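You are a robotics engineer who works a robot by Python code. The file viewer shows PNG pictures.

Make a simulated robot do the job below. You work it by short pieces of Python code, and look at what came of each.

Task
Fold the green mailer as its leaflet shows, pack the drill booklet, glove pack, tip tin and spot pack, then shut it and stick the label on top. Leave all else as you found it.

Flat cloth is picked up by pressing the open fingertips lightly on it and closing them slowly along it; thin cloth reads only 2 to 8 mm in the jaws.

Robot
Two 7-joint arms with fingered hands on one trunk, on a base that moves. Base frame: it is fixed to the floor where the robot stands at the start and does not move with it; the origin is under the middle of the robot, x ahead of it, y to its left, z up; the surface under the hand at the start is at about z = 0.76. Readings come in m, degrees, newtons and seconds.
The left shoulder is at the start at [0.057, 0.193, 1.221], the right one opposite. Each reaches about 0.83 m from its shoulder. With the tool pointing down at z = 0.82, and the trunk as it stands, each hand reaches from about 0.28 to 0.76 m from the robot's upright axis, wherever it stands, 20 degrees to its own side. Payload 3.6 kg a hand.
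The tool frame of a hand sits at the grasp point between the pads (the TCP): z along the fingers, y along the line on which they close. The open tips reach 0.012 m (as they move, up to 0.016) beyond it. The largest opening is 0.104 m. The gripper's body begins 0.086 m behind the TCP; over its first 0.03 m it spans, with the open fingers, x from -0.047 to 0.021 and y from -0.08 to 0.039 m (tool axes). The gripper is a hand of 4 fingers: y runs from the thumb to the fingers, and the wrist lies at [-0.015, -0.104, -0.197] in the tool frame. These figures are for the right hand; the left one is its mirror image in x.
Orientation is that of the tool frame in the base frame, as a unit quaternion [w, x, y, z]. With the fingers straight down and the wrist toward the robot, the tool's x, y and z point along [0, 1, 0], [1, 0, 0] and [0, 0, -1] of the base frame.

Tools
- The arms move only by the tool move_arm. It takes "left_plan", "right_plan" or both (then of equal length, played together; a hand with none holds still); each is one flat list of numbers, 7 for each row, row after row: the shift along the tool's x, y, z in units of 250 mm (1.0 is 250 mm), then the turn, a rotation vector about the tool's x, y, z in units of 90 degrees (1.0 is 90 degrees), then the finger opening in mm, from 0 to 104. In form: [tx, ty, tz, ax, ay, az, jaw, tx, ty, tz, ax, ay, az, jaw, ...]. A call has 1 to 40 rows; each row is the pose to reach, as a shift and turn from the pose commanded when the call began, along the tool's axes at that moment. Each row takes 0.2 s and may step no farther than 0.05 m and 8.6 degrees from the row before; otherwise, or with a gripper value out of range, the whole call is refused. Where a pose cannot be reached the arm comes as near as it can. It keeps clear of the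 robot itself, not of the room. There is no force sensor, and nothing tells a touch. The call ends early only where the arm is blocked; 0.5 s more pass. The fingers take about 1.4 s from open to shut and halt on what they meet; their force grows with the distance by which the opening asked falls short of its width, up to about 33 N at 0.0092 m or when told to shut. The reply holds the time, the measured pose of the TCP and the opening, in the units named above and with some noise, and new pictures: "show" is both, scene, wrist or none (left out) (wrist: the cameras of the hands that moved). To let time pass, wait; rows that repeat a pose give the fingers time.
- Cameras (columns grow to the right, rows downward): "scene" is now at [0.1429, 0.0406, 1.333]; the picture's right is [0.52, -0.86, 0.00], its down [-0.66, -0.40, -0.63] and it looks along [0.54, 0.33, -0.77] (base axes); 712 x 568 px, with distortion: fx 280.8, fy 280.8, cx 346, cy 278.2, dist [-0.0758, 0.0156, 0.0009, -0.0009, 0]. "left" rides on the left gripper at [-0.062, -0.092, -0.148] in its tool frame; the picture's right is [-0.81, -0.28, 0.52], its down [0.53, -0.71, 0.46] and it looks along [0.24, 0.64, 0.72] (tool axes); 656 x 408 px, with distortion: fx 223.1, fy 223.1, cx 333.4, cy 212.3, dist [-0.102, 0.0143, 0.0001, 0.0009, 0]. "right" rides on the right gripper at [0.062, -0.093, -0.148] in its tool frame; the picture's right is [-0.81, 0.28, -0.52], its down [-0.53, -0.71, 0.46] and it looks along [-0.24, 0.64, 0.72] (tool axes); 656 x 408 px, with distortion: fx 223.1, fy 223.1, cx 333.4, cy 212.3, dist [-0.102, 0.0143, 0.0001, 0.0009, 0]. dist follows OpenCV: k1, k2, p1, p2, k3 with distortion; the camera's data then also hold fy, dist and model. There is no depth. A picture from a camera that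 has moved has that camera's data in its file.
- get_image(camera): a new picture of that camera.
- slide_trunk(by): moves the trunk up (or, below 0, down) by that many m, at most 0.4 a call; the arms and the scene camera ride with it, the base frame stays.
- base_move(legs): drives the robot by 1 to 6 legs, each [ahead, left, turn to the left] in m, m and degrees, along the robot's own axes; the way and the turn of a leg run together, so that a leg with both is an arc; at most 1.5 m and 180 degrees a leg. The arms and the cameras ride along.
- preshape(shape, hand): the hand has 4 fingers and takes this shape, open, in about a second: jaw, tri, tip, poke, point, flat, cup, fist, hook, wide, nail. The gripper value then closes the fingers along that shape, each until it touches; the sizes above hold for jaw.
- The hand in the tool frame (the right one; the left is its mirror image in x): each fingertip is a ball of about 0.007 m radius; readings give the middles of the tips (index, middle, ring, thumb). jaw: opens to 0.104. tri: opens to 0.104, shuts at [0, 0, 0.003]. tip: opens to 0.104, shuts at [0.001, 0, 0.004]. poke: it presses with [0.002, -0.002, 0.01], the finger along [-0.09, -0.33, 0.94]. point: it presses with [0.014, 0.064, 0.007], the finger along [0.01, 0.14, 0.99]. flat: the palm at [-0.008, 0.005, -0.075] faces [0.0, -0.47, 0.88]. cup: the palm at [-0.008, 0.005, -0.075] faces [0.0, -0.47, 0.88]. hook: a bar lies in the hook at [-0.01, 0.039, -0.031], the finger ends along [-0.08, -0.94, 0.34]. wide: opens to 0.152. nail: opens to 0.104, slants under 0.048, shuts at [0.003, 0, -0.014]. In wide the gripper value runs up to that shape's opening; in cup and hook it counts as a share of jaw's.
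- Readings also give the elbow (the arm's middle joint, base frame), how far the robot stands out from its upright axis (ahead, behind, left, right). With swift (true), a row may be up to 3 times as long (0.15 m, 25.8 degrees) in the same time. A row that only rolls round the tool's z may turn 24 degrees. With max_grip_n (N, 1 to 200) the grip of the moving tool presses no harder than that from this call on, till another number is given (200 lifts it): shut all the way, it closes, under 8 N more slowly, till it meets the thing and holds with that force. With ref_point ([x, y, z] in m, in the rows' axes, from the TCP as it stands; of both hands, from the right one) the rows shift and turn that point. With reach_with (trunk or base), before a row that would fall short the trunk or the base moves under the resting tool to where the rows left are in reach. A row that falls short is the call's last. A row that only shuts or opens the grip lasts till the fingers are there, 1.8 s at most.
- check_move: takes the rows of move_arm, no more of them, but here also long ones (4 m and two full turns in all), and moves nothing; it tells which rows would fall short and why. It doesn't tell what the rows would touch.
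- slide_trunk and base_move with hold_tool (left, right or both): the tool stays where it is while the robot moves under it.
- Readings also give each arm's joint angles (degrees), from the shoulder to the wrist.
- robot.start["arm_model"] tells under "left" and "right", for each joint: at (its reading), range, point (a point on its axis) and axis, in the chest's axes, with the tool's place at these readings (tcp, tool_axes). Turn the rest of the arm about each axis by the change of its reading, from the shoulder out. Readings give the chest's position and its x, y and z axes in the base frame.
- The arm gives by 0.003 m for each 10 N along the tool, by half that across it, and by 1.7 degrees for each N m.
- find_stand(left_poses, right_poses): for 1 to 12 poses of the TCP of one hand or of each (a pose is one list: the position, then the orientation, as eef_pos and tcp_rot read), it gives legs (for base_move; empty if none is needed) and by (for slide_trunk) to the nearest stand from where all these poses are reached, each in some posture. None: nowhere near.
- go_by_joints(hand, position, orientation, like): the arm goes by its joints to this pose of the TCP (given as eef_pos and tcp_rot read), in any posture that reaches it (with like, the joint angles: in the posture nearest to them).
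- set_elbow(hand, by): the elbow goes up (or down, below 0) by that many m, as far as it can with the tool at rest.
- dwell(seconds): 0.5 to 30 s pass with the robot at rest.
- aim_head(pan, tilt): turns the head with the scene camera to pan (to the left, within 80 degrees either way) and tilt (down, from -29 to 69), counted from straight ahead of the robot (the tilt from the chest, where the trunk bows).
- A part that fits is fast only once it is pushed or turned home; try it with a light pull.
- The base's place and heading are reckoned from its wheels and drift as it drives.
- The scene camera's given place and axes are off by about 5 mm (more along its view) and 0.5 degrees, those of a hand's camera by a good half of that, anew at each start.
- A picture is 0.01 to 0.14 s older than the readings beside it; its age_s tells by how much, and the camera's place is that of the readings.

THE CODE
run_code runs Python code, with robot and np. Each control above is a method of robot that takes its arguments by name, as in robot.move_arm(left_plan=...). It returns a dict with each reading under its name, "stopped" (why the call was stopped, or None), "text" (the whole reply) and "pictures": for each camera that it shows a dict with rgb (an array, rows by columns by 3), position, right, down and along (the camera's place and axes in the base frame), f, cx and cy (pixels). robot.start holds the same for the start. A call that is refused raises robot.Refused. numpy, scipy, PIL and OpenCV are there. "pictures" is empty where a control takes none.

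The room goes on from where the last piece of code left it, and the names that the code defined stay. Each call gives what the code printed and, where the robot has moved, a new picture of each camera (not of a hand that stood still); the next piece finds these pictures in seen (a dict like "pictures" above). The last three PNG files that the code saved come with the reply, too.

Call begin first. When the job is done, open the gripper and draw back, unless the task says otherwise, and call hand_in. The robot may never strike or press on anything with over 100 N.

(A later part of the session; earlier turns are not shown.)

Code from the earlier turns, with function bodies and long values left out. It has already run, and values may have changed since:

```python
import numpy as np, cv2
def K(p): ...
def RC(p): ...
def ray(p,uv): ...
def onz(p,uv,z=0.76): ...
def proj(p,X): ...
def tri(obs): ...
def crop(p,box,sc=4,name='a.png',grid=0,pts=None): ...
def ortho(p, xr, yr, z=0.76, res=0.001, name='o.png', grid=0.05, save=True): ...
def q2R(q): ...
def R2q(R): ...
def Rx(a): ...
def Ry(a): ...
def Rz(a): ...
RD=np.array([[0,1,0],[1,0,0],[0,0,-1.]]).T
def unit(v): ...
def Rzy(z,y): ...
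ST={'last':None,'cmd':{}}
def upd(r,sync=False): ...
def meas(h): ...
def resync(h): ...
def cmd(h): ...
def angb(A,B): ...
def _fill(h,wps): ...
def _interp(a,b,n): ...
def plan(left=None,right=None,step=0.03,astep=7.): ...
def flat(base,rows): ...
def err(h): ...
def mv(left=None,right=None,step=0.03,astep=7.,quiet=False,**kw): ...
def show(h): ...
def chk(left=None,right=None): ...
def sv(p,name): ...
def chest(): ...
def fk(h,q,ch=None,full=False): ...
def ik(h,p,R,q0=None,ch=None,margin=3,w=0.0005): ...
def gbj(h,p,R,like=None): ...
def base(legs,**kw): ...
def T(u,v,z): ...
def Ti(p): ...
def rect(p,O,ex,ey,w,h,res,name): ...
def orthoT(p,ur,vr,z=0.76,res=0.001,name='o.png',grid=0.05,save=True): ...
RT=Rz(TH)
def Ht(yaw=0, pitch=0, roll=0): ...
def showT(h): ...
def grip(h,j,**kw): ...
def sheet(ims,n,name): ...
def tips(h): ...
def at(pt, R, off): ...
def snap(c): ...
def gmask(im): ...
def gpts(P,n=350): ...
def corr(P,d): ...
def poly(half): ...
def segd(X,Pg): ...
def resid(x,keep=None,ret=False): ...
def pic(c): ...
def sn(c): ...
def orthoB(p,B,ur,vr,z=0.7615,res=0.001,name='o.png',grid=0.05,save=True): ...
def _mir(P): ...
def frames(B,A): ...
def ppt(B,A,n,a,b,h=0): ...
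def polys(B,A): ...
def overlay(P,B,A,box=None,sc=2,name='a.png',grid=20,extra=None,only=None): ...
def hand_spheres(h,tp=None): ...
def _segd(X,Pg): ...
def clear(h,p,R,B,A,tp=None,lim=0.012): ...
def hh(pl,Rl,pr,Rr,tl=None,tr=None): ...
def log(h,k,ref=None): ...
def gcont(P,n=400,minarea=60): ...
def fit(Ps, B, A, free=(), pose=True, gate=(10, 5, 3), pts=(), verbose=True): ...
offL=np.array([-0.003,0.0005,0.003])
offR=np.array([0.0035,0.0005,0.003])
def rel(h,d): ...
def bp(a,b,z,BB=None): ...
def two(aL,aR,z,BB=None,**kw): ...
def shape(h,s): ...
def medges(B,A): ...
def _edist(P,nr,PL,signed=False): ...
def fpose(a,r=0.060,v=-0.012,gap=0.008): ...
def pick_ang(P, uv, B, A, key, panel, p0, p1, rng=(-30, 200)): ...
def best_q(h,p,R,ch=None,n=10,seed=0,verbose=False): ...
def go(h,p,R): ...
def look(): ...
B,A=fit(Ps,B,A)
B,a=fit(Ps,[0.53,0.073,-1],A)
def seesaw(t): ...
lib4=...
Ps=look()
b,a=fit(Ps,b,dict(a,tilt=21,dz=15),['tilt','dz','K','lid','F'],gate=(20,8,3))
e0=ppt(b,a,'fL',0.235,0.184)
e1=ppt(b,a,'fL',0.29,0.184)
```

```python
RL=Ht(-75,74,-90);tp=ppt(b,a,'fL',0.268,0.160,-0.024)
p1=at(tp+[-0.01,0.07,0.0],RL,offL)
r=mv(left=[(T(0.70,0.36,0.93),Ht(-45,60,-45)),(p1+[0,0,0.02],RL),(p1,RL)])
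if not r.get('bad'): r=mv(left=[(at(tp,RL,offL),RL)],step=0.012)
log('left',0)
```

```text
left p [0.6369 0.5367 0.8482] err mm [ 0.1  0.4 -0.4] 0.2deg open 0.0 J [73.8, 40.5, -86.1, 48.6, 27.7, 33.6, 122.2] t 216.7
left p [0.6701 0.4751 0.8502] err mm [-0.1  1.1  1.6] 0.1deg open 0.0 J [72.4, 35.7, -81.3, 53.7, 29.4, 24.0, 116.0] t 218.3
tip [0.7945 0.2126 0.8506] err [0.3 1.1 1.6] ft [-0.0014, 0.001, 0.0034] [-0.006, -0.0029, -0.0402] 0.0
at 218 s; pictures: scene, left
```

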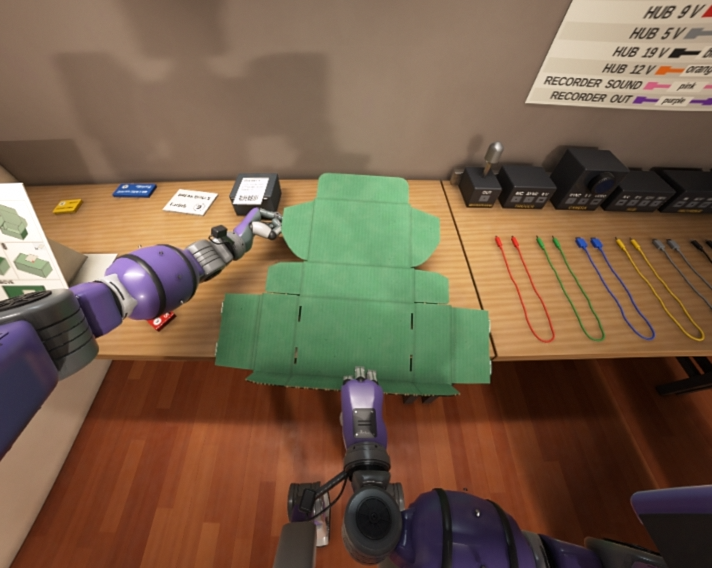

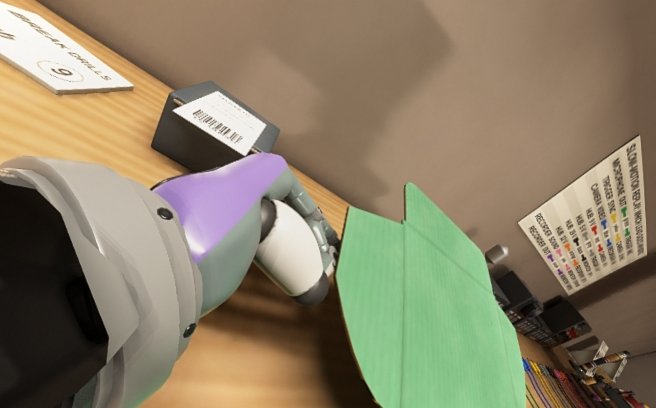

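```python
W=[];V=[]
for t,z in ((24,0.835),(20,0.82),(16,0.808),(12,0.802),(10,0.802)):
    W.append(seesaw(t)+(0,));V.append((at((0.80,0.211,z),RL,offL),RL))
r=mv(right=W,left=V,step=0.006)
log('left',0)
if not r.get('bad'):
    grip('right',45,max_grip_n=200)
    Ps=look()
    b,a=fit(Ps,B,dict(a,tilt=10,dz=8,F=88.5,K=0),['tilt','dz','K','roll'],gate=(20,8,3))
```

```text
left p [0.6757 0.4762 0.8011] err mm [-0.5  0.4  1.2] 0.2deg open 0.0 J [71.4, 23.7, -84.6, 29.8, 27.1, 36.7, 120.0] t 220.8
right p [0.3886 0.2196 0.8021] err mm [0.3 0.8 0.3] 0.3deg open 0.0 J [17.9, 23.9, -66.3, 127.8, -43.5, -82.9, 66.4] t 220.8
tip [0.8001 0.2117 0.8015] err [-0.4  0.5  1.2] ft [-0.0014, 0.001, 0.0034] [-0.006, -0.0029, -0.0402] 0.0
B [0.5265, 0.0608, -5.5829] A {'F': 88.5, 'tilt': 9.1, 'dz': 8.4, 'K': -0.5, 'lid': -0.1, 'roll': 0.4} n [297, 272, 239] med 0.85
at 223 s; pictures: scene, right, left
```

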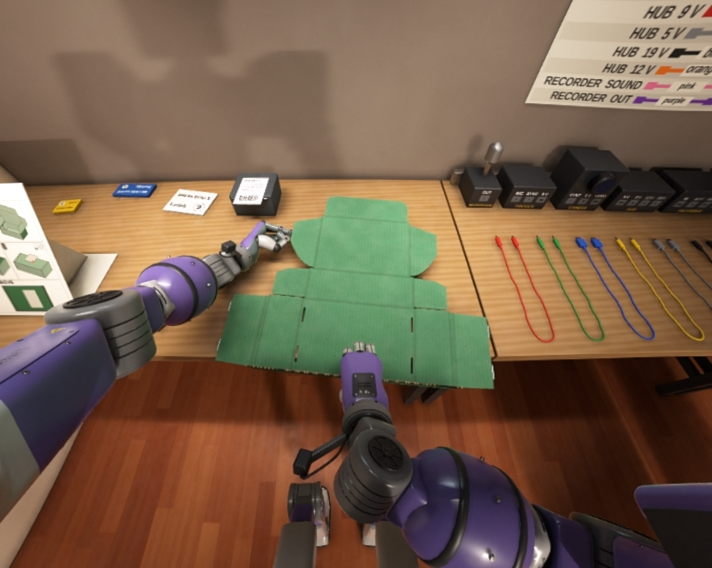

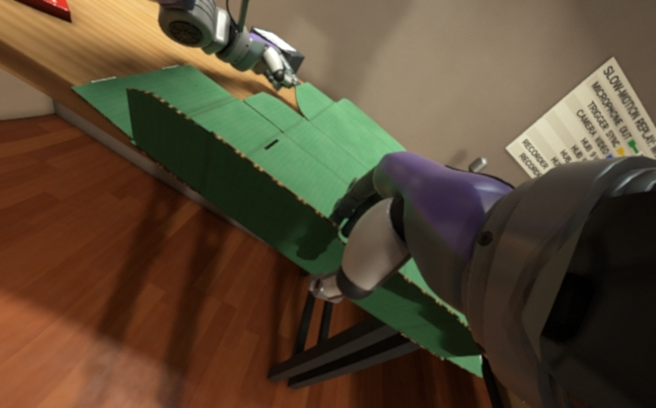

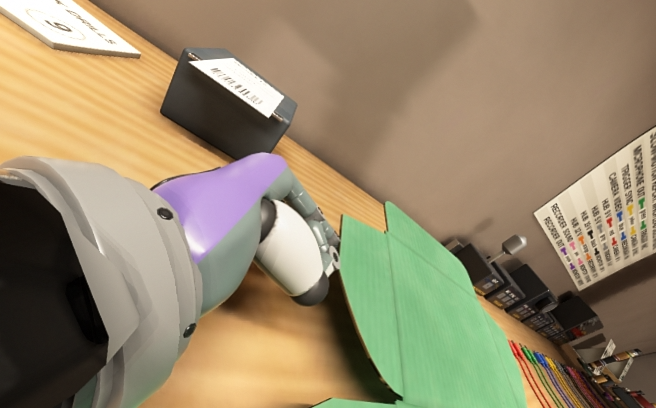

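```python
grip('right',0,max_grip_n=30)
r=mv(right=[seesaw(t)+(0,) for t in (14,18,22,25)],step=0.004)
Ps=look()
b,a=fit(Ps,b,dict(a,tilt=19,dz=15,F=82,K=-2.4,roll=0),['tilt','dz','K','F'],gate=(20,8,3))
for yw,pt,rl in ((-72,72,-150),(-75,68,-165),(-75,66,-180)):
    RL2=Ht(yw,pt,rl);tp=ppt(b,a,'fL',0.265,0.155,-0.014);pl=at(tp,RL2,offL);q=best_q('left',pl,RL2,n=6)
    fd=Ti(RL2@np.array([0.09,-0.33,0.94]))
    print(yw,pt,tp,'fdir',fd,clear('left',pl,RL2,b,a,lim=0.015),None if q is None else (np.round(q),Ti(fk('left',q,full=True)[2][[3,5]]).round(3).tolist()))
    pl=at((tp[0]+0.005,tp[1],0.812),RL2,offL);print('   low',clear('left',pl,RL2,B,{},lim=0.02),ik('left',pl,RL2,q)[0].round() if q is not None else None)
```

```text
right p [0.3792 0.2151 0.789 ] err mm [-0.1 -0.4  1.2] 0.3deg open 0.0 J [14.7, 26.4, -72.9, 118.8, -66.4, -76.2, 82.6] t 226.4
B [0.5216, 0.0612, -6.581] A {'F': 87.3, 'tilt': 21.3, 'dz': 15.3, 'K': -3.4, 'lid': -0.1, 'roll': 0.0} n [335, 293, 303] med 0.66
-72 72 [0.7914 0.1849 0.854 ] fdir [ 0.0682 -0.9961 -0.0615] {'f0p-fL': 9, 'f0-fL': 2, 'f1-fL': 3, 'f2-fL': 10, 'th-fL': 1} (array([ 59.,  22., -28.,  68.,  56., -58.,  99.]), [[0.393, 0.381, 0.998], [0.676, 0.321, 0.994]])
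   low {'f2p-fL': 17, 'f2-fL': 19, 'f2p-table': 19} [ 59.  19. -28.  58.  58. -53.  91.]
-75 68 [0.7914 0.1849 0.854 ] fdir [ 0.0877 -0.9934 -0.0782] {'f0p-fL': 8, 'f0-fL': 1, 'f1-fL': 5, 'f2-fL': 9, 'th-fL': 2} (array([ 87.,  32., -81.,  59., -84.,  48., -68.]), [[0.452, 0.42, 1.104], [0.71, 0.318, 1.019]])
   low {} [ 83.  27. -79.  48. -81.  46. -77.]
-75 66 [0.7914 0.1849 0.854 ] fdir [ 0.1701 -0.9824 -0.0809] {'f0p-fL': 7, 'f0-fL': 0, 'f1-fL': 5, 'f2p-fL': 12, 'f2-fL': 9, 'th-fL': 2} (array([ 92.,  27., -86.,  48., -73.,  58., -65.]), [[0.472, 0.391, 1.118], [0.738, 0.316, 1.031]])
   low {} [ 88.  19. -84.  33. -71.  58. -75.]
at 226 s; pictures: scene, right
```

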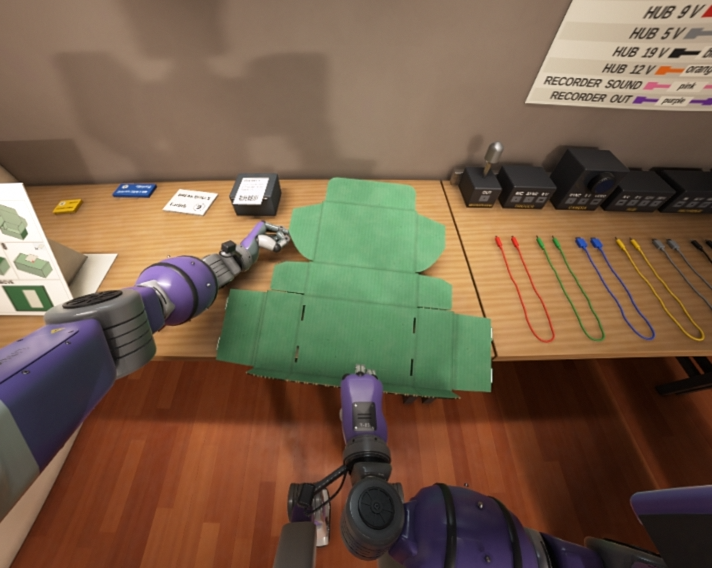

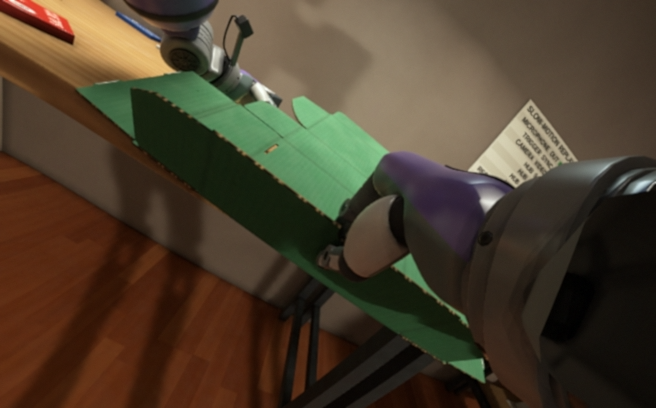

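```python
tpj=np.array([(-0.0055,0.025,0.004),(0.0114,0.025,0.0044),(0.028,0.027,0.001),(0.0008,-0.025,0.004)])
def lidpose(b,a,yw,pt,uu=0.262,vv=0.135,h=-0.011,lag=0):
    F=frames(b,a)['lid'];R=RT@Ry(lag)@F[:3,:3]@Rz(yw)@Ry(-pt)@RD@Rz(180)
    return at(ppt(b,a,'lid',uu,vv,h),R,tpj[1]),R
Bf=[b[0]+0.005,b[1],b[2]]
for yw in (-55,-65):
    for (bb,aa,h) in ((b,a,-0.022),(Bf,{'F':88,'K':7},-0.011),(Bf,{'F':88,'K':40,'lid':18},-0.011),(Bf,{'F':88,'K':70,'lid':20},-0.011)):
        p,R=lidpose(bb,aa,yw,82,h=h);q=best_q('left',p,R,n=5)
        print(yw,aa.get('K'),Ti(p),clear('left',p,R,bb,aa,tpj,lim=0.012),None if q is None else (np.round(q),Ti(fk('left',q,full=True)[2][[3,5]]).round(3).tolist()))
```

```text
-55 -3.4 [0.7903 0.1715 0.8717] {'f0p-fL': 12, 'f1p-fL': 9} (array([ 81.,  38., -84.,  70., -69.,  18., -67.]), [[0.422, 0.449, 1.083], [0.655, 0.322, 0.967]])
-55 7 [0.8088 0.1718 0.7976] {'f2-lid': 9, 'f0p-fL': 1, 'f0-fL': 2, 'f1p-fL': -2, 'f1-fL': 2, 'f2p-fL': 4, 'f2-fL': 4, 'f0p-table': 1, 'f0-table': 3, 'f1p-table': 0, 'f1-table': 2, 'f2p-table': -10, 'f2-table': -8, 'palm-table': 4} (array([ 77.,  23., -77.,  39., -54.,  36., -87.]), [[0.444, 0.372, 1.051], [0.695, 0.325, 0.913]])
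-55 40 [0.7302 0.1809 0.9118] {'f2-lid': 9, 'f0p-fL': 1, 'f0-fL': 2, 'f1p-fL': -2, 'f1-fL': 2, 'f2p-fL': 4, 'f2-fL': 4} (array([ 35.,   6.,   3.,  76.,  96., -46.,  44.]), [[0.289, 0.314, 0.924], [0.575, 0.339, 0.883]])
-55 70 [0.6369 0.1917 0.9444] {'f2-lid': 9, 'f0p-fL': 1, 'f0-fL': 2, 'f1p-fL': -2, 'f1-fL': 2, 'f2p-fL': 4, 'f2-fL': 4} (array([ 41.,  38., -52.,  74.,  24.,  54., 135.]), [[0.298, 0.449, 0.979], [0.523, 0.345, 0.828]])
-65 -3.4 [0.7911 0.1697 0.872 ] {'f0p-fL': 12, 'f1p-fL': 10} (array([ 79.,  35., -75.,  62., -65.,  33., -84.]), [[0.428, 0.432, 1.074], [0.683, 0.336, 0.976]])
-65 7 [0.8097 0.1701 0.7977] {'f2-lid': 12, 'f0p-fL': 1, 'f0-fL': 2, 'f1p-fL': -1, 'f1-fL': 2, 'f2p-fL': 5, 'f2-fL': 4, 'f0p-table': 2, 'f0-table': 4, 'f1p-table': 1, 'f1-table': 3, 'f2p-table': -9, 'f2-table': -7, 'palm-table': 6} None
-65 40 [0.7306 0.1792 0.9128] {'f2-lid': 12, 'f0p-fL': 1, 'f0-fL': 2, 'f1p-fL': -1, 'f1-fL': 2, 'f2p-fL': 5, 'f2-fL': 4} (array([ 40.,  26., -22.,  76., 115., -34.,  40.]), [[0.31, 0.403, 0.957], [0.591, 0.354, 0.906]])
-65 70 [0.6367 0.19   0.9455] {'f2-lid': 12, 'f0p-fL': 1, 'f0-fL': 2, 'f1p-fL': -1, 'f1-fL': 2, 'f2p-fL': 5, 'f2-fL': 4} (array([ 43.,  43., -55.,  80.,  24.,  46., 130.]), [[0.3, 0.474, 0.999], [0.525, 0.362, 0.856]])
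at 226 s; pictures: none, as the robot has not moved
```

```python
r=mv(left=[(at((0.78,0.27,0.82),RL,offL),RL),(T(0.75,0.29,0.875),Ht(-60,76,-100))])
shape('left','jaw');grip('left',50)
tpj=np.array(ST['last']['left_fingertips']);print(tpj)
p,R=lidpose(b,a,-57,82,h=-0.024,lag=8)
print(clear('left',p,R,b,a,tpj,lim=0.015))
pre=p-R[:,2]*0.085
r=mv(left=[(pre,R)])
if not r.get('bad'): r=mv(left=[(p,R)],step=0.012)
```

```text
left p [0.6024 0.5304 0.8743] err mm [-2.3  0.3 -0.7] 0.2deg open 0.0 J [42.4, 45.5, -38.7, 84.5, 41.4, -4.3, 96.7] t 228.1
[[-0.0056  0.0312  0.004 ]
 [ 0.0113  0.0316  0.0038]
 [ 0.0269  0.033   0.0004]
 [ 0.     -0.0338  0.0036]]
{'f0p-fL': 10, 'f0-fL': 13, 'f1p-fL': 6, 'f1-fL': 11, 'f2p-fL': 6, 'f2-fL': 14}
left p [0.624  0.4899 0.8807] err mm [-1.1  0.2 -0.9] 0.3deg open 0.0497 J [58.6, 41.5, -41.4, 76.1, 89.0, -49.0, 116.4] t 233.9
left p [0.6862 0.4342 0.8763] err mm [-1.4  1.8  0.5] 0.2deg open 0.0497 J [66.1, 30.2, -47.2, 67.0, 82.8, -46.6, 120.8] t 236.0
at 236 s; pictures: scene, left
```

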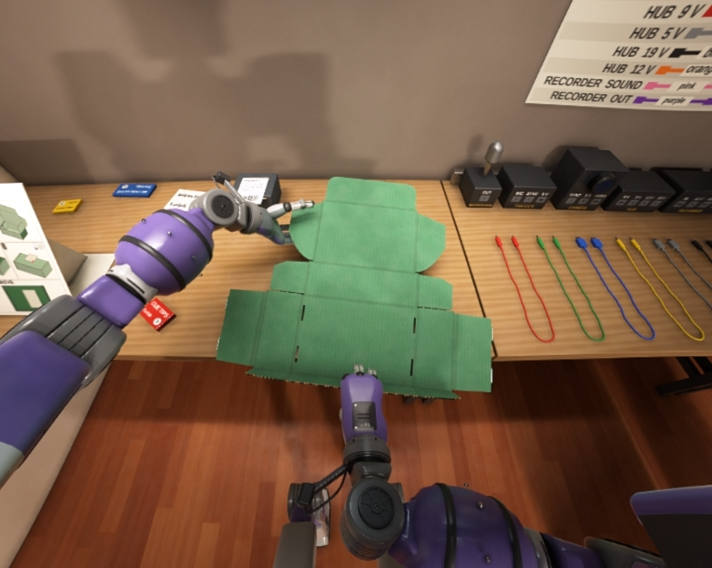

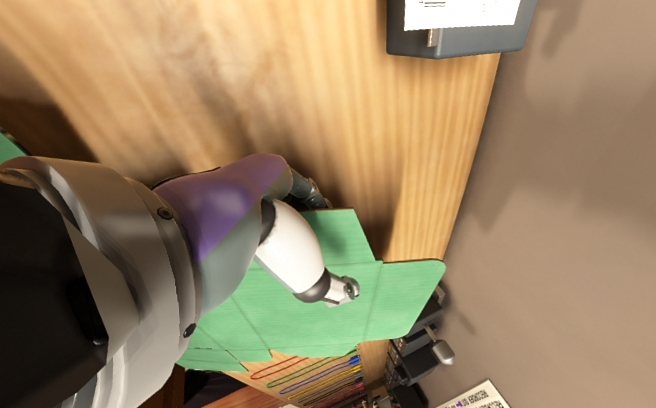

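```python
W=[];V=[]
for t,tl_ in ((21,16),(17,13),(13,10.5),(11,9)):
    aa={'F':88,'tilt':tl_,'dz':tl_*0.65,'K':-0.5}
    W.append(seesaw(t)+(0,));V.append(lidpose([b[0]+0.003,b[1],b[2]],aa,-57,82,h=-0.018 if t>12 else -0.012,lag=tl_*0.8))
print(clear('left',*V[-1],B,{},tpj))
r=mv(right=W,left=V,step=0.006)
Ps=look()
b,a=fit(Ps,b,dict(a,tilt=9,dz=6,F=87,K=0),['tilt','dz','K'],gate=(20,8,3))
print(tips('left'),ppt(b,a,'lid',0.262,0.135))
```

```text
{}
left p [0.7007 0.4369 0.8291] err mm [-0.4 -0.4  1.2] 0.4deg open 0.0497 J [70.8, 21.0, -46.0, 45.2, 88.2, -53.0, 110.3] t 238.6
right p [0.3856 0.2187 0.8014] err mm [-2.   0.2  0.5] 0.3deg open 0.0 J [17.2, 24.1, -66.3, 127.6, -44.7, -81.8, 66.8] t 238.6
B [0.5248, 0.0626, -6.7644] A {'F': 87.0, 'tilt': 8.7, 'dz': 8.9, 'K': -0.9, 'lid': -0.1, 'roll': 0.0} n [319, 257, 245] med 0.59
[[0.8139 0.1723 0.7978]
 [0.7987 0.165  0.797 ]
 [0.7824 0.162  0.7959]
 [0.8109 0.1621 0.8622]] [0.7981 0.1658 0.808 ]
at 239 s; pictures: scene, right, left
```

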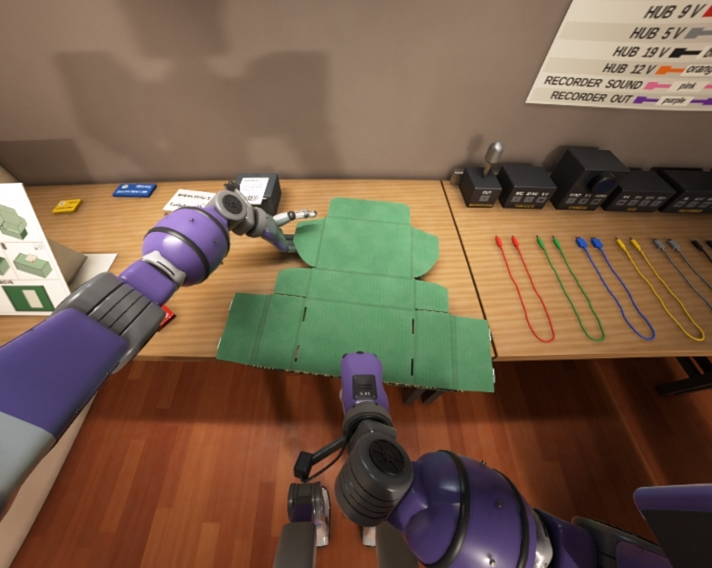

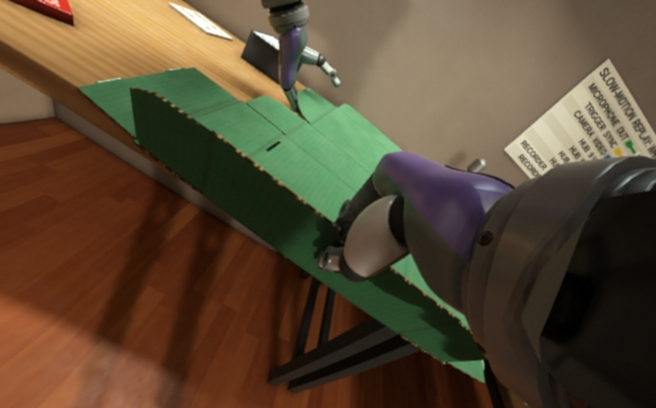

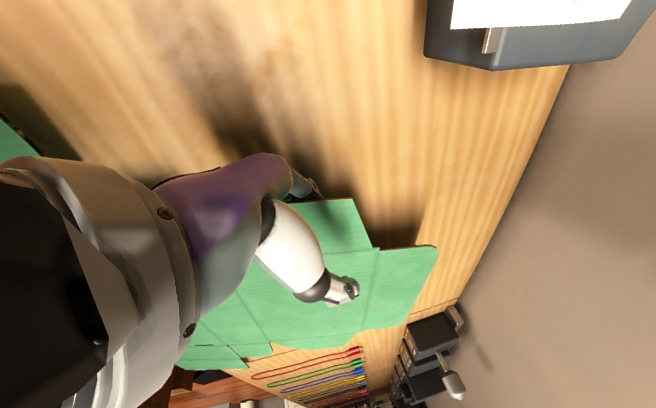

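```python
pL,RLj,_=cmd('left')
r=mv(left=[(pL-[0,0,0.009],None,28),(pL-[0,0,0.018],None,6),(None,None,0)],step=0.004,max_grip_n=10)
grip('left',0)
log('left',1)
r=mv(left=[(rel('left',(-0.014,0.042,0)),RT@Rz(6)@RT.T@RLj)],right=[(rel('right',(0.002,0.005,0)),Ht(3,16))],step=0.006)
Ps=look()
b,a=fit(Ps,[0.527,0.077,-1],a,['tilt','dz','K'],gate=(20,8,3))
```

```text
left p [0.7007 0.438  0.8103] err mm [-0.4  0.7  0.4] 0.2deg open 0.0143 J [71.1, 18.2, -44.9, 38.6, 89.3, -52.5, 105.0] t 241.3
tip [0.7996 0.1644 0.798 ] err [-0.1  0.8  0.5] ft [-0.006, 0.0101, 0.0024] [0.0, -0.0041, -0.0003] 0.0124
left p [0.6734 0.4724 0.8102] err mm [-0.1  0.5  0.3] 0.4deg open 0.0115 J [64.7, 26.7, -44.1, 52.6, 86.5, -48.8, 115.7] t 244.1
right p [0.3859 0.2234 0.8018] err mm [-1.8 -0.5  0.9] 0.2deg open 0.0 J [18.8, 25.1, -67.3, 127.8, -43.1, -80.7, 65.9] t 244.1
B [0.5248, 0.0746, -0.7936] A {'F': 87.0, 'tilt': 8.5, 'dz': 9.1, 'K': -1.0, 'lid': -0.1, 'roll': 0.0} n [294, 317, 294] med 0.56
at 244 s; pictures: scene, right, left
```

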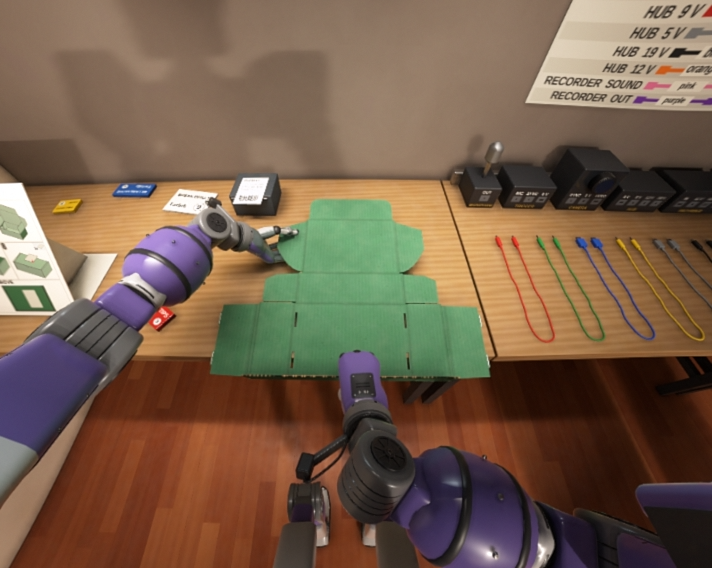

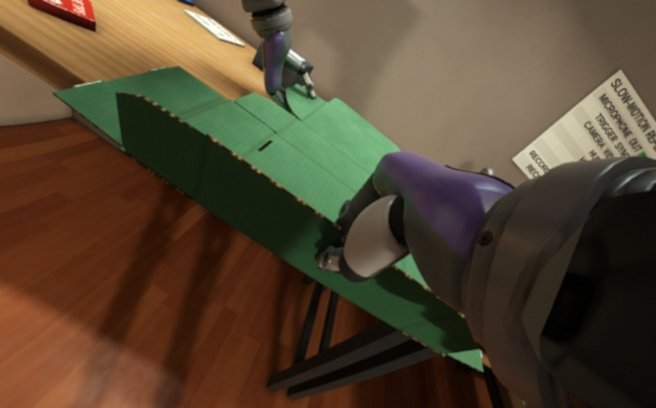

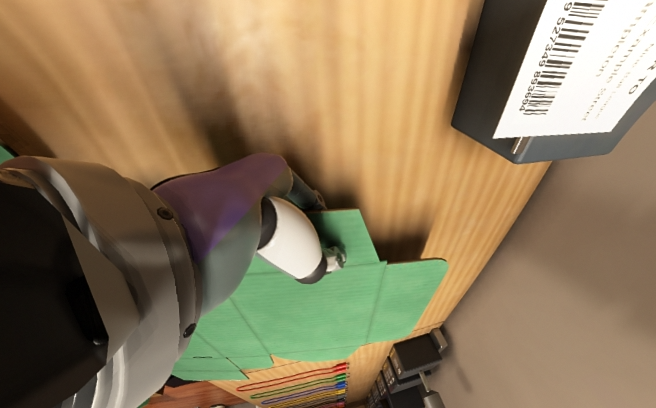

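```python
B=[b[0],b[1],b[2]];A={'F':88.5}
grip('right',45,max_grip_n=200)
r=mv(right=[(rel('right',(-0.012,0,0.07)),None),(T(0.52,0.04,0.90),Ht(25,15))])
shape('right','poke')
RR=Ht(35,15);pr=at(bp(0.035,0.025,0.7615),RR,offR)
print(clear('right',pr,RR,B,{'F':88,'K':80,'lid':20},lim=0.02))
r=mv(right=[(pr+[0,0,0.10],RR),(pr+[0,0,0.03],RR)])
r=mv(right=[(pr,RR)],step=0.004);log('right',0)
r=mv(left=[(rel('left',(0,0,0.008)),None,20),(rel('left',(0,0,0.016)),None,40)],step=0.004,max_grip_n=200)
Ps=look()
B,A=fit(Ps,B,{'F':88.5,'K':10,'lid':3,'fL':3},['K','lid'],gate=(20,8,3))
tpj=np.array(ST['last']['left_fingertips']);print(tips('left'),ppt(B,A,'lid',0.262,0.135))
```

```text
right p [0.474  0.2159 0.9016] err mm [-0.6 -0.4  1.6] 0.3deg open 0.0447 J [36.5, 40.2, -50.5, 141.4, 3.3, -72.9, 43.1] t 247.6
{'f0-base': -7, 'f2p-K': 14, 'f2-K': 16, 'f0-table': -4}
right p [0.4927 0.2824 0.7933] err mm [-1.4 -0.1 -1. ] 0.1deg open 0.0 J [39.5, 31.7, -58.1, 114.6, 3.1, -49.4, 35.7] t 251.3
right p [0.4955 0.2833 0.7722] err mm [1.4 0.8 7.9] 0.6deg open 0.0 J [38.0, 30.6, -58.0, 110.0, 0.9, -44.5, 35.9] t 253.1
tip [0.5623 0.0979 0.769 ] err [1.6 0.2 7.9] ft [0.002, 0.0, 0.0033] [0.0056, -0.0031, -0.0406] 0.0
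left p [0.6707 0.472  0.8261] err mm [-2.8  0.1  0.2] 0.4deg open 0.0399 J [65.5, 29.2, -46.6, 56.7, 87.3, -48.4, 119.3] t 254.4
B [0.5257, 0.075, -0.7061] A {'F': 88.5, 'K': 12.7, 'lid': 1.1, 'fL': 3.0} n [285, 246, 152] med 0.59
[[0.7976 0.216  0.7978]
 [0.7829 0.2076 0.7943]
 [0.7679 0.2027 0.7845]
 [0.7941 0.2081 0.8503]] [0.7845 0.2068 0.8018]
at 255 s; pictures: scene, right, left
```

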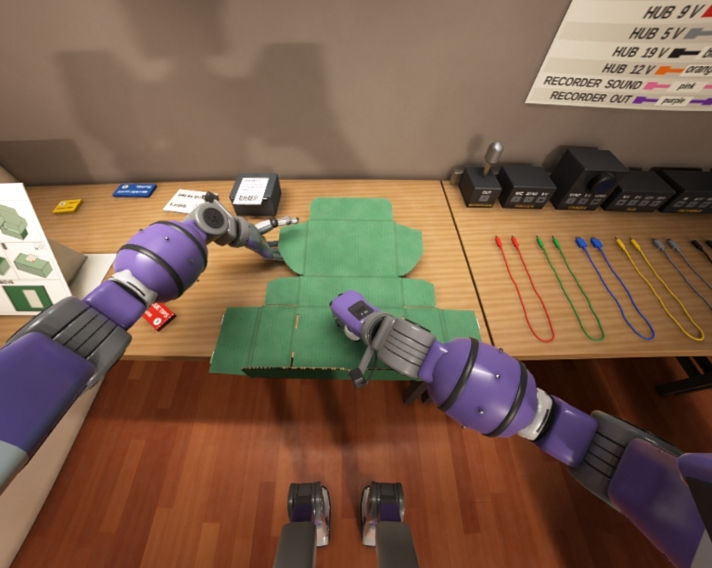

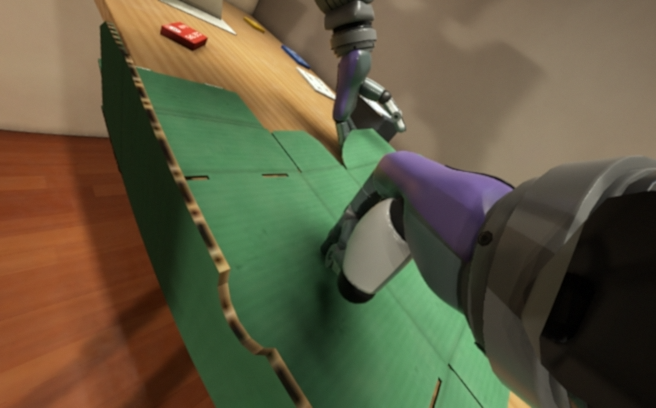

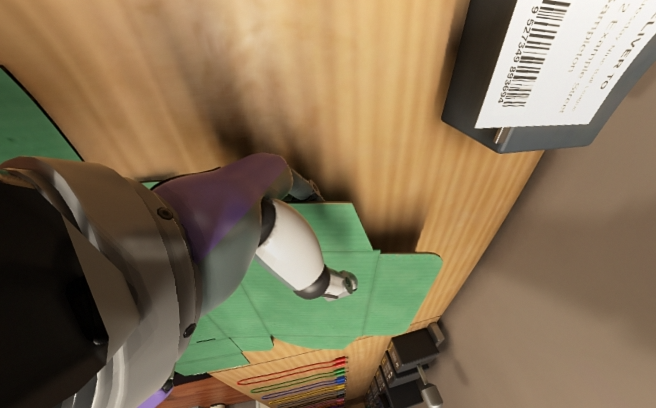

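```python
tpj=np.array([(-0.0055,0.027,0.004),(0.0114,0.027,0.0044),(0.028,0.028,0.001),(0.0008,-0.027,0.004)])
def kp(K,lid,vv=0.128,uu=0.266,lagf=0.25,yw=-55):
    return lidpose(B,{'K':K,'lid':lid},yw,82,uu=uu,vv=vv,h=-0.009,lag=max(8,(K+lid)*lagf))
r=mv(left=[kp(K,(K-10)*0.25) for K in (18,26,34,42,50)],step=0.01)
Ps=look()
b,a=fit(Ps,B,{'F':88.5,'K':46,'lid':10,'fL':8},['K','lid','fL','tuck'],gate=(20,8,3))
log('right',0)
overlay(Ps[0],b,a,(200,160,520,400),3.5)
```

```text
left p [0.5917 0.4392 0.9324] err mm [-1.2  0.9 -0.5] 0.4deg open 0.041 J [38.4, 44.8, -38.9, 97.3, 86.4, -6.3, 100.9] t 258.7
B [0.5259, 0.0758, -1.3602] A {'F': 88.5, 'K': 52.5, 'lid': 5.2, 'fL': 14.8, 'tuck': -0.2} n [275, 263, 193] med 0.56
tip [0.5627 0.0983 0.7696] err [1.8 0.5 8. ] ft [0.002, 0.0004, 0.0029] [0.0056, -0.0031, -0.0406] 0.0
at 259 s; pictures: scene, left, a.png
```

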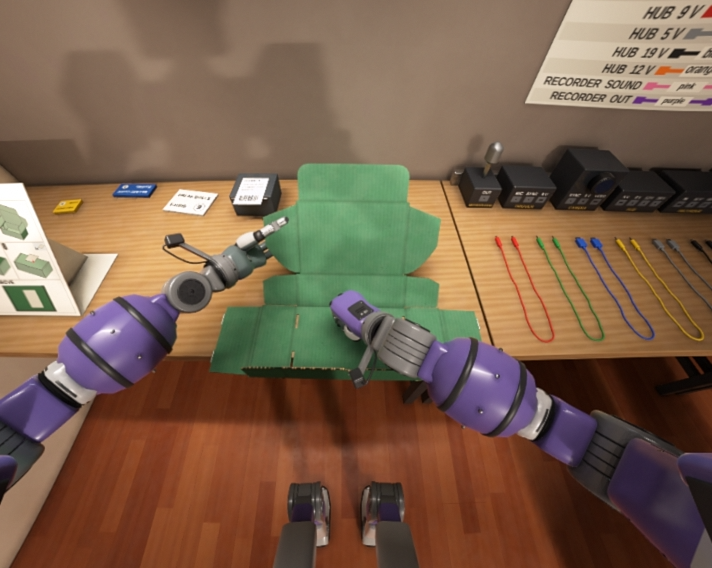

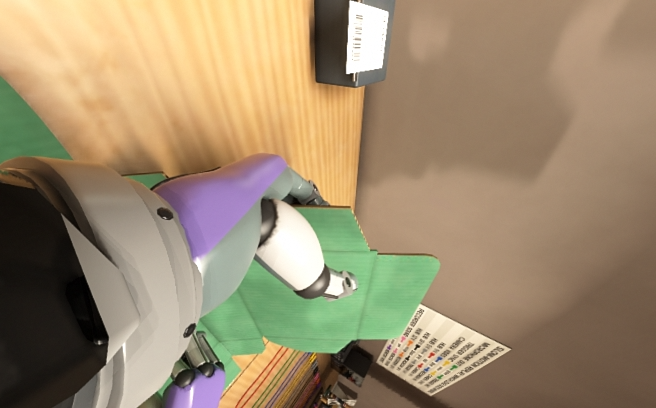

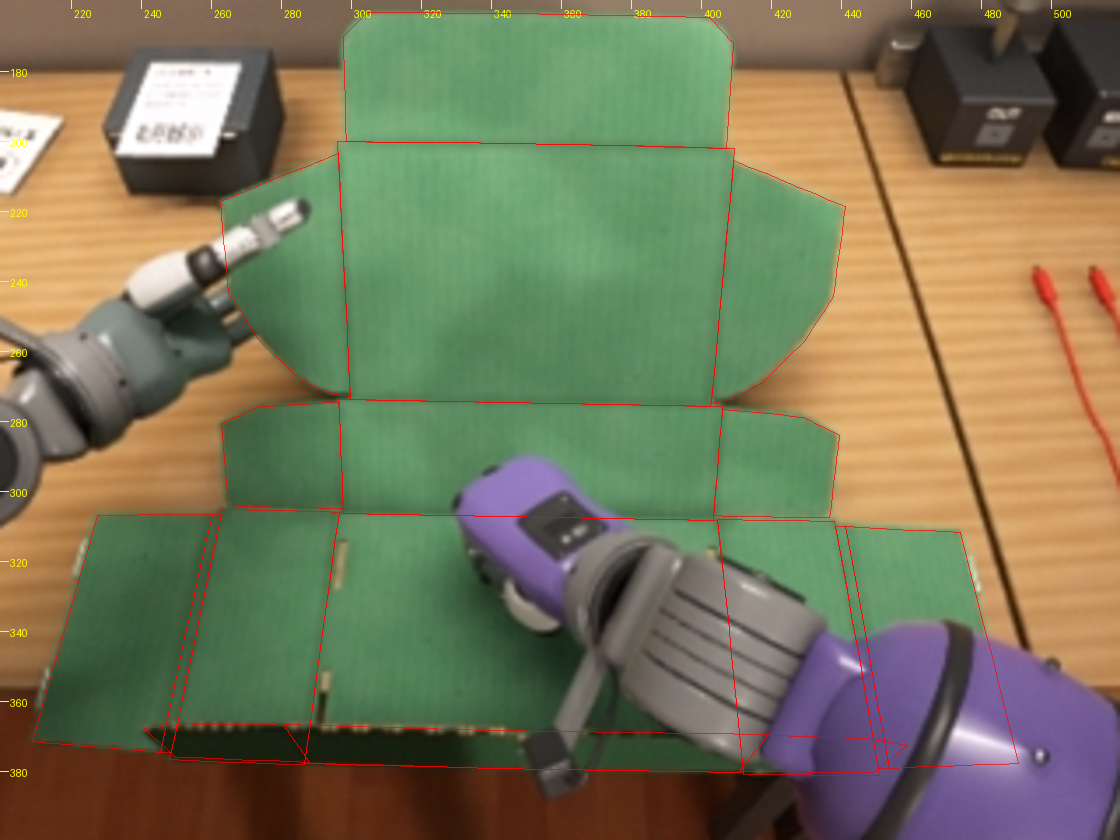

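```python
B=b
for K_ in (70,86):
    p,R=kp(K_,5,lagf=0.3);print(clear('left',p,R,B,{'F':88,'K':K_,'lid':5,'fL':15},tpj,lim=0.008),hh(p,R,*cmd('right')[:2]),clear('right',*cmd('right')[:2],B,{'F':88,'K':K_,'lid':6}))
r=mv(left=[kp(K_,5,lagf=0.3) for K_ in (60,68,76,84)],step=0.01)
Ps=look()
b,a=fit(Ps,B,{'F':88.5,'K':82,'lid':6,'fL':15},['K','lid','fL','tuck'],gate=(20,8,3))
log('right',0)
overlay(Ps[0],b,a,(200,160,520,400),3.5)
```

```text
{'f1-lid': 7, 'f2-lid': -2, 'f1p-fL': -3, 'f1-fL': 3, 'f2p-fL': -8, 'f2-fL': -4} (135, 'f2', 'f0p') {'f0-base': -8, 'f0-table': -5}
{'f1-lid': 7, 'f2-lid': -2, 'f0p-fL': 7, 'f1p-fL': -6, 'f1-fL': 1, 'f2p-fL': -9, 'f2-fL': -5} (112, 'f2', 'f0p') {'f0-base': -8, 'f2p-K': 9, 'f2-K': 11, 'f0-table': -5}
left p [0.4992 0.405  0.9648] err mm [-1.9 -1.   0.5] 0.4deg open 0.0414 J [31.6, 57.5, -51.0, 109.7, 66.8, 24.1, 111.3] t 261.6
B [0.5295, 0.0716, 1.3934] A {'F': 88.5, 'K': 87.0, 'lid': -3.1, 'fL': 22.1, 'tuck': -2.8} n [213, 178, 153] med 0.82
tip [0.5519 0.0955 0.7711] err [1.4 2.3 7.9] ft [0.0041, -0.01, -0.0016] [0.0056, -0.0031, -0.0406] 0.0
at 262 s; pictures: scene, left, a.png
```

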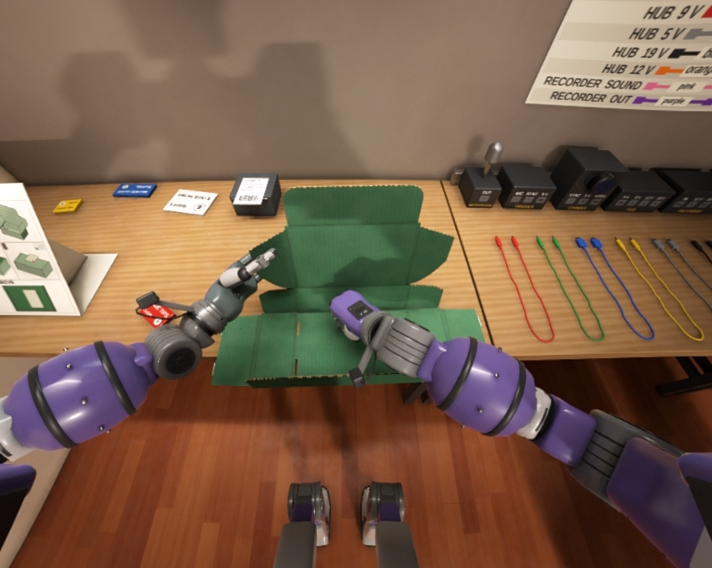

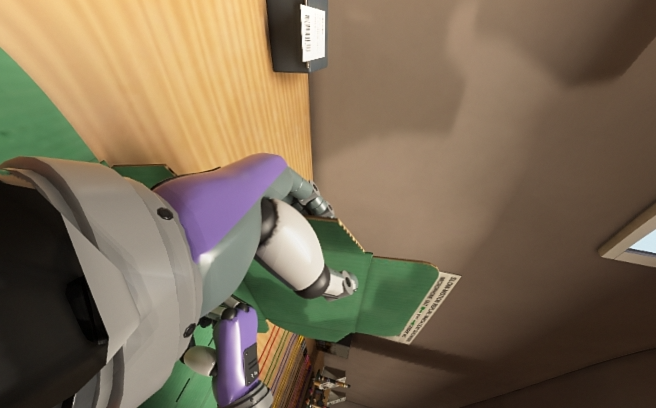

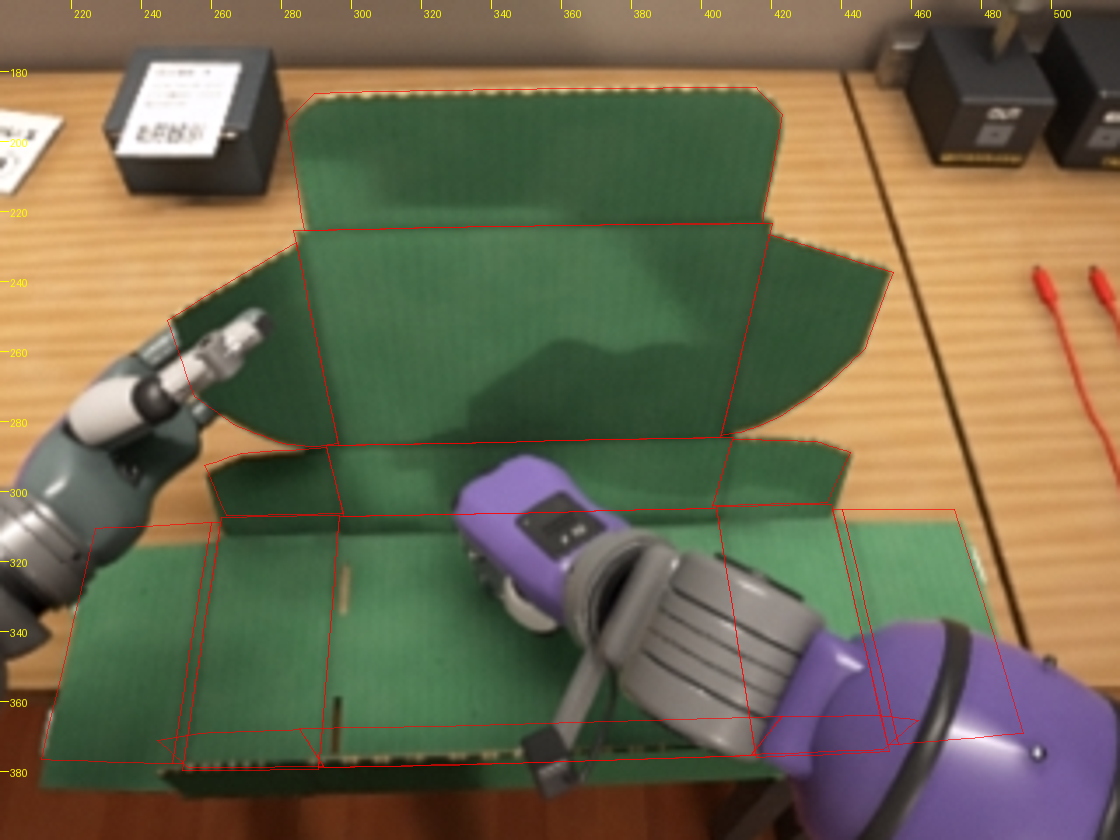

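```python
b,a=fit(Ps,[0.515,0.072,1.2],{'F':88.5,'K':76,'lid':6,'fL':20},['K','lid','fL','tuck'],gate=(8,5,3))
B=[b[0]+0.004,b[1],b[2]]
r=mv(left=[kp(K_,3,lagf=0.3) for K_ in (70,60,50,42,36)],step=0.012)
Ps=look()
b,a=fit(Ps,b,{'F':88.5,'K':45,'lid':0,'fL':5},['K','lid','fL','tuck'],gate=(20,8,3))
log('right',0)
overlay(Ps[0],b,a,(200,160,520,400),3.5)
```

```text
B [0.5167, 0.0683, 2.0214] A {'F': 88.5, 'K': 78.2, 'lid': 4.7, 'fL': 20.2, 'tuck': -0.1} n [269, 247, 172] med 0.7
left p [0.6263 0.4552 0.8947] err mm [-0.2  1.1  0.4] 0.1deg open 0.0414 J [79.7, 51.5, -92.2, 90.4, 150.2, 6.1, 74.9] t 265.1
B [0.5157, 0.0689, 2.1479] A {'F': 88.5, 'K': 41.7, 'lid': -3.5, 'fL': 8.5, 'tuck': -0.1} n [320, 279, 188] med 0.54
tip [0.5502 0.0948 0.7703] err [-1.5  1.1  7.9] ft [0.0039, -0.0089, -0.0005] [0.0057, -0.004, -0.0409] 0.0
at 265 s; pictures: scene, left, a.png
```

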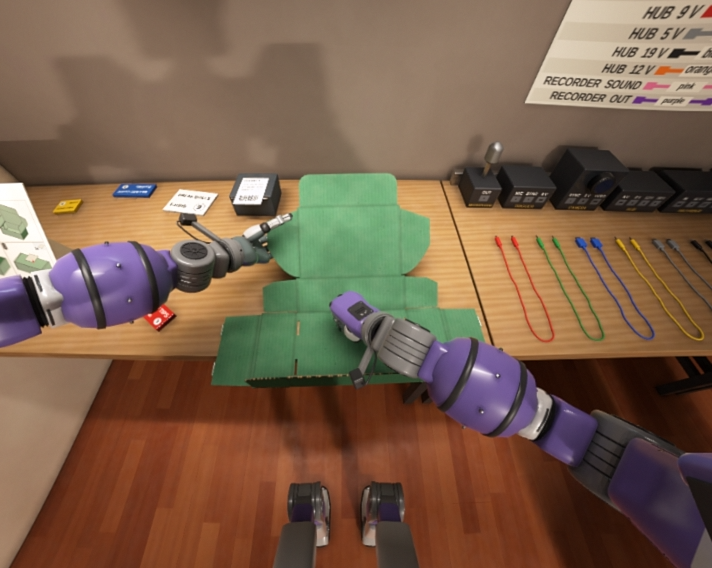

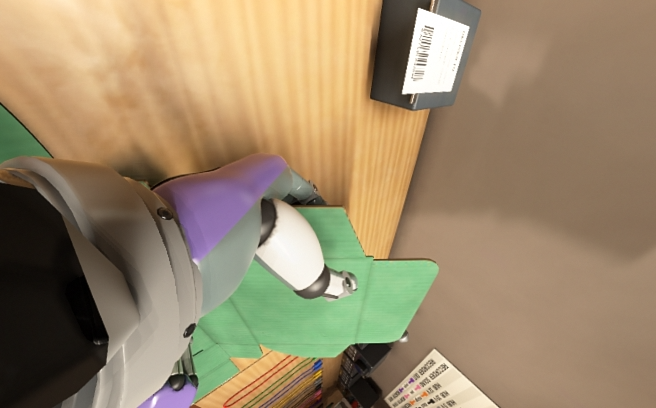

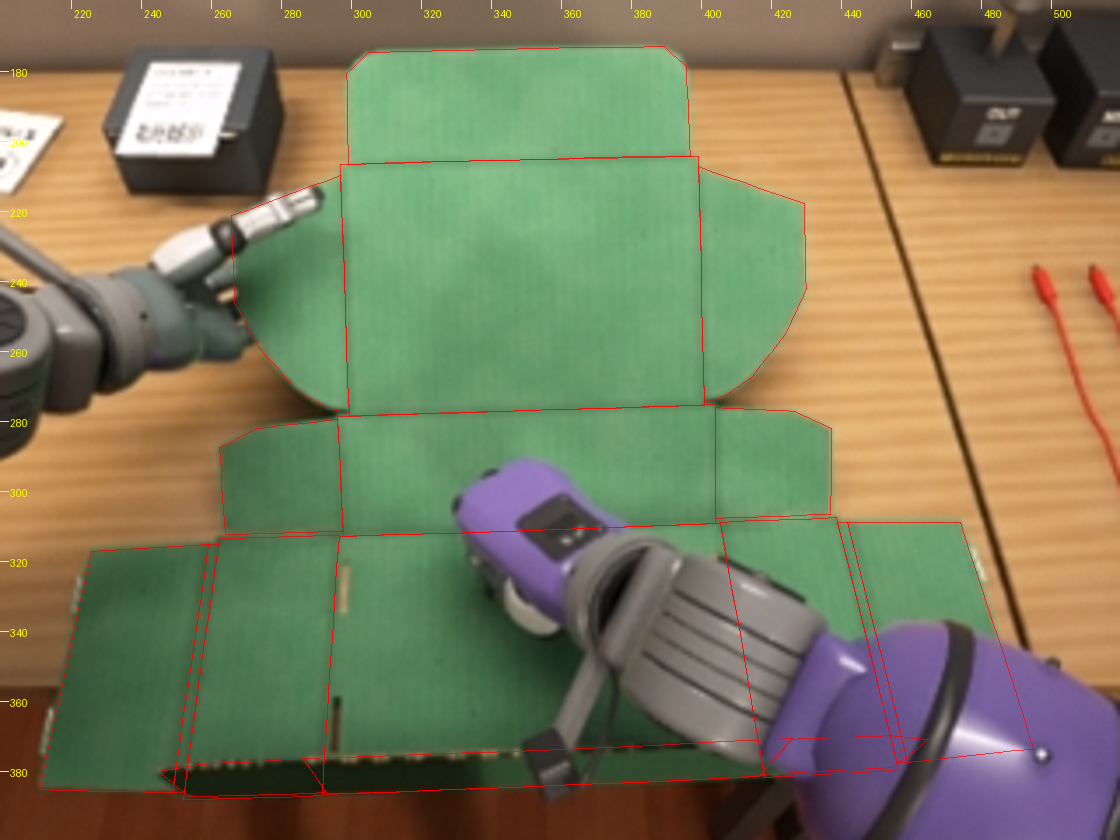

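```python
B=b;A=a
p,R,_=cmd('left')
r=mv(left=[(p-[0,0,0.008],R),(p-[0,0,0.008]-R[:,2]*0.08,R),(T(0.66,0.36,0.94),Ht(-45,70,-90)),(T(0.56,0.34,0.93),Ht(-25,45,0))],step=0.025)
r=mv(right=[(rel('right',(0,0,0.012)),None)],step=0.004)
r=mv(right=[(rel('right',(-0.02,-0.03,0.12)),None),(T(0.50,-0.08,0.89),Ht(25,35))])
shape('left','poke')
Ps=look();B,A=fit(Ps,B,A,['K','lid','fL'])
r=base([[-0.05,0,0]])
Ps=look();B,A=fit(Ps,B,A,['K','lid','fL'])
```

```text
left p [0.4073 0.5112 0.9322] err mm [-1.7 -0.5  2.2] 0.2deg open 0.0409 J [77.8, 89.5, -107.2, 125.7, 95.1, 39.2, -31.8] t 271.2
right p [0.4924 0.2827 0.7761] err mm [-1.7  0.2 -0.2] 0.1deg open 0.0 J [38.3, 30.8, -58.0, 111.3, 1.7, -46.3, 35.5] t 272.3
right p [0.4976 0.0956 0.8918] err mm [ 0.6 -1.1  1.8] 0.3deg open 0.0 J [-12.9, 59.5, -13.7, 138.2, -35.5, -22.5, 74.0] t 275.0
B [0.5205, 0.0707, 2.2115] A {'F': 88.5, 'K': 38.1, 'lid': -0.3, 'fL': 6.0, 'tuck': -0.1} n [305, 320, 317] med 0.6
None [0.0579, 0.1102, 20.1] [0.438, 0.26, 0.57, 0.535]
B [0.5205, 0.0699, 2.1809] A {'F': 88.5, 'K': 39.4, 'lid': -1.8, 'fL': 7.5, 'tuck': -0.1} n [290, 263, 351] med 0.61
at 279 s; pictures: scene, right, left
```

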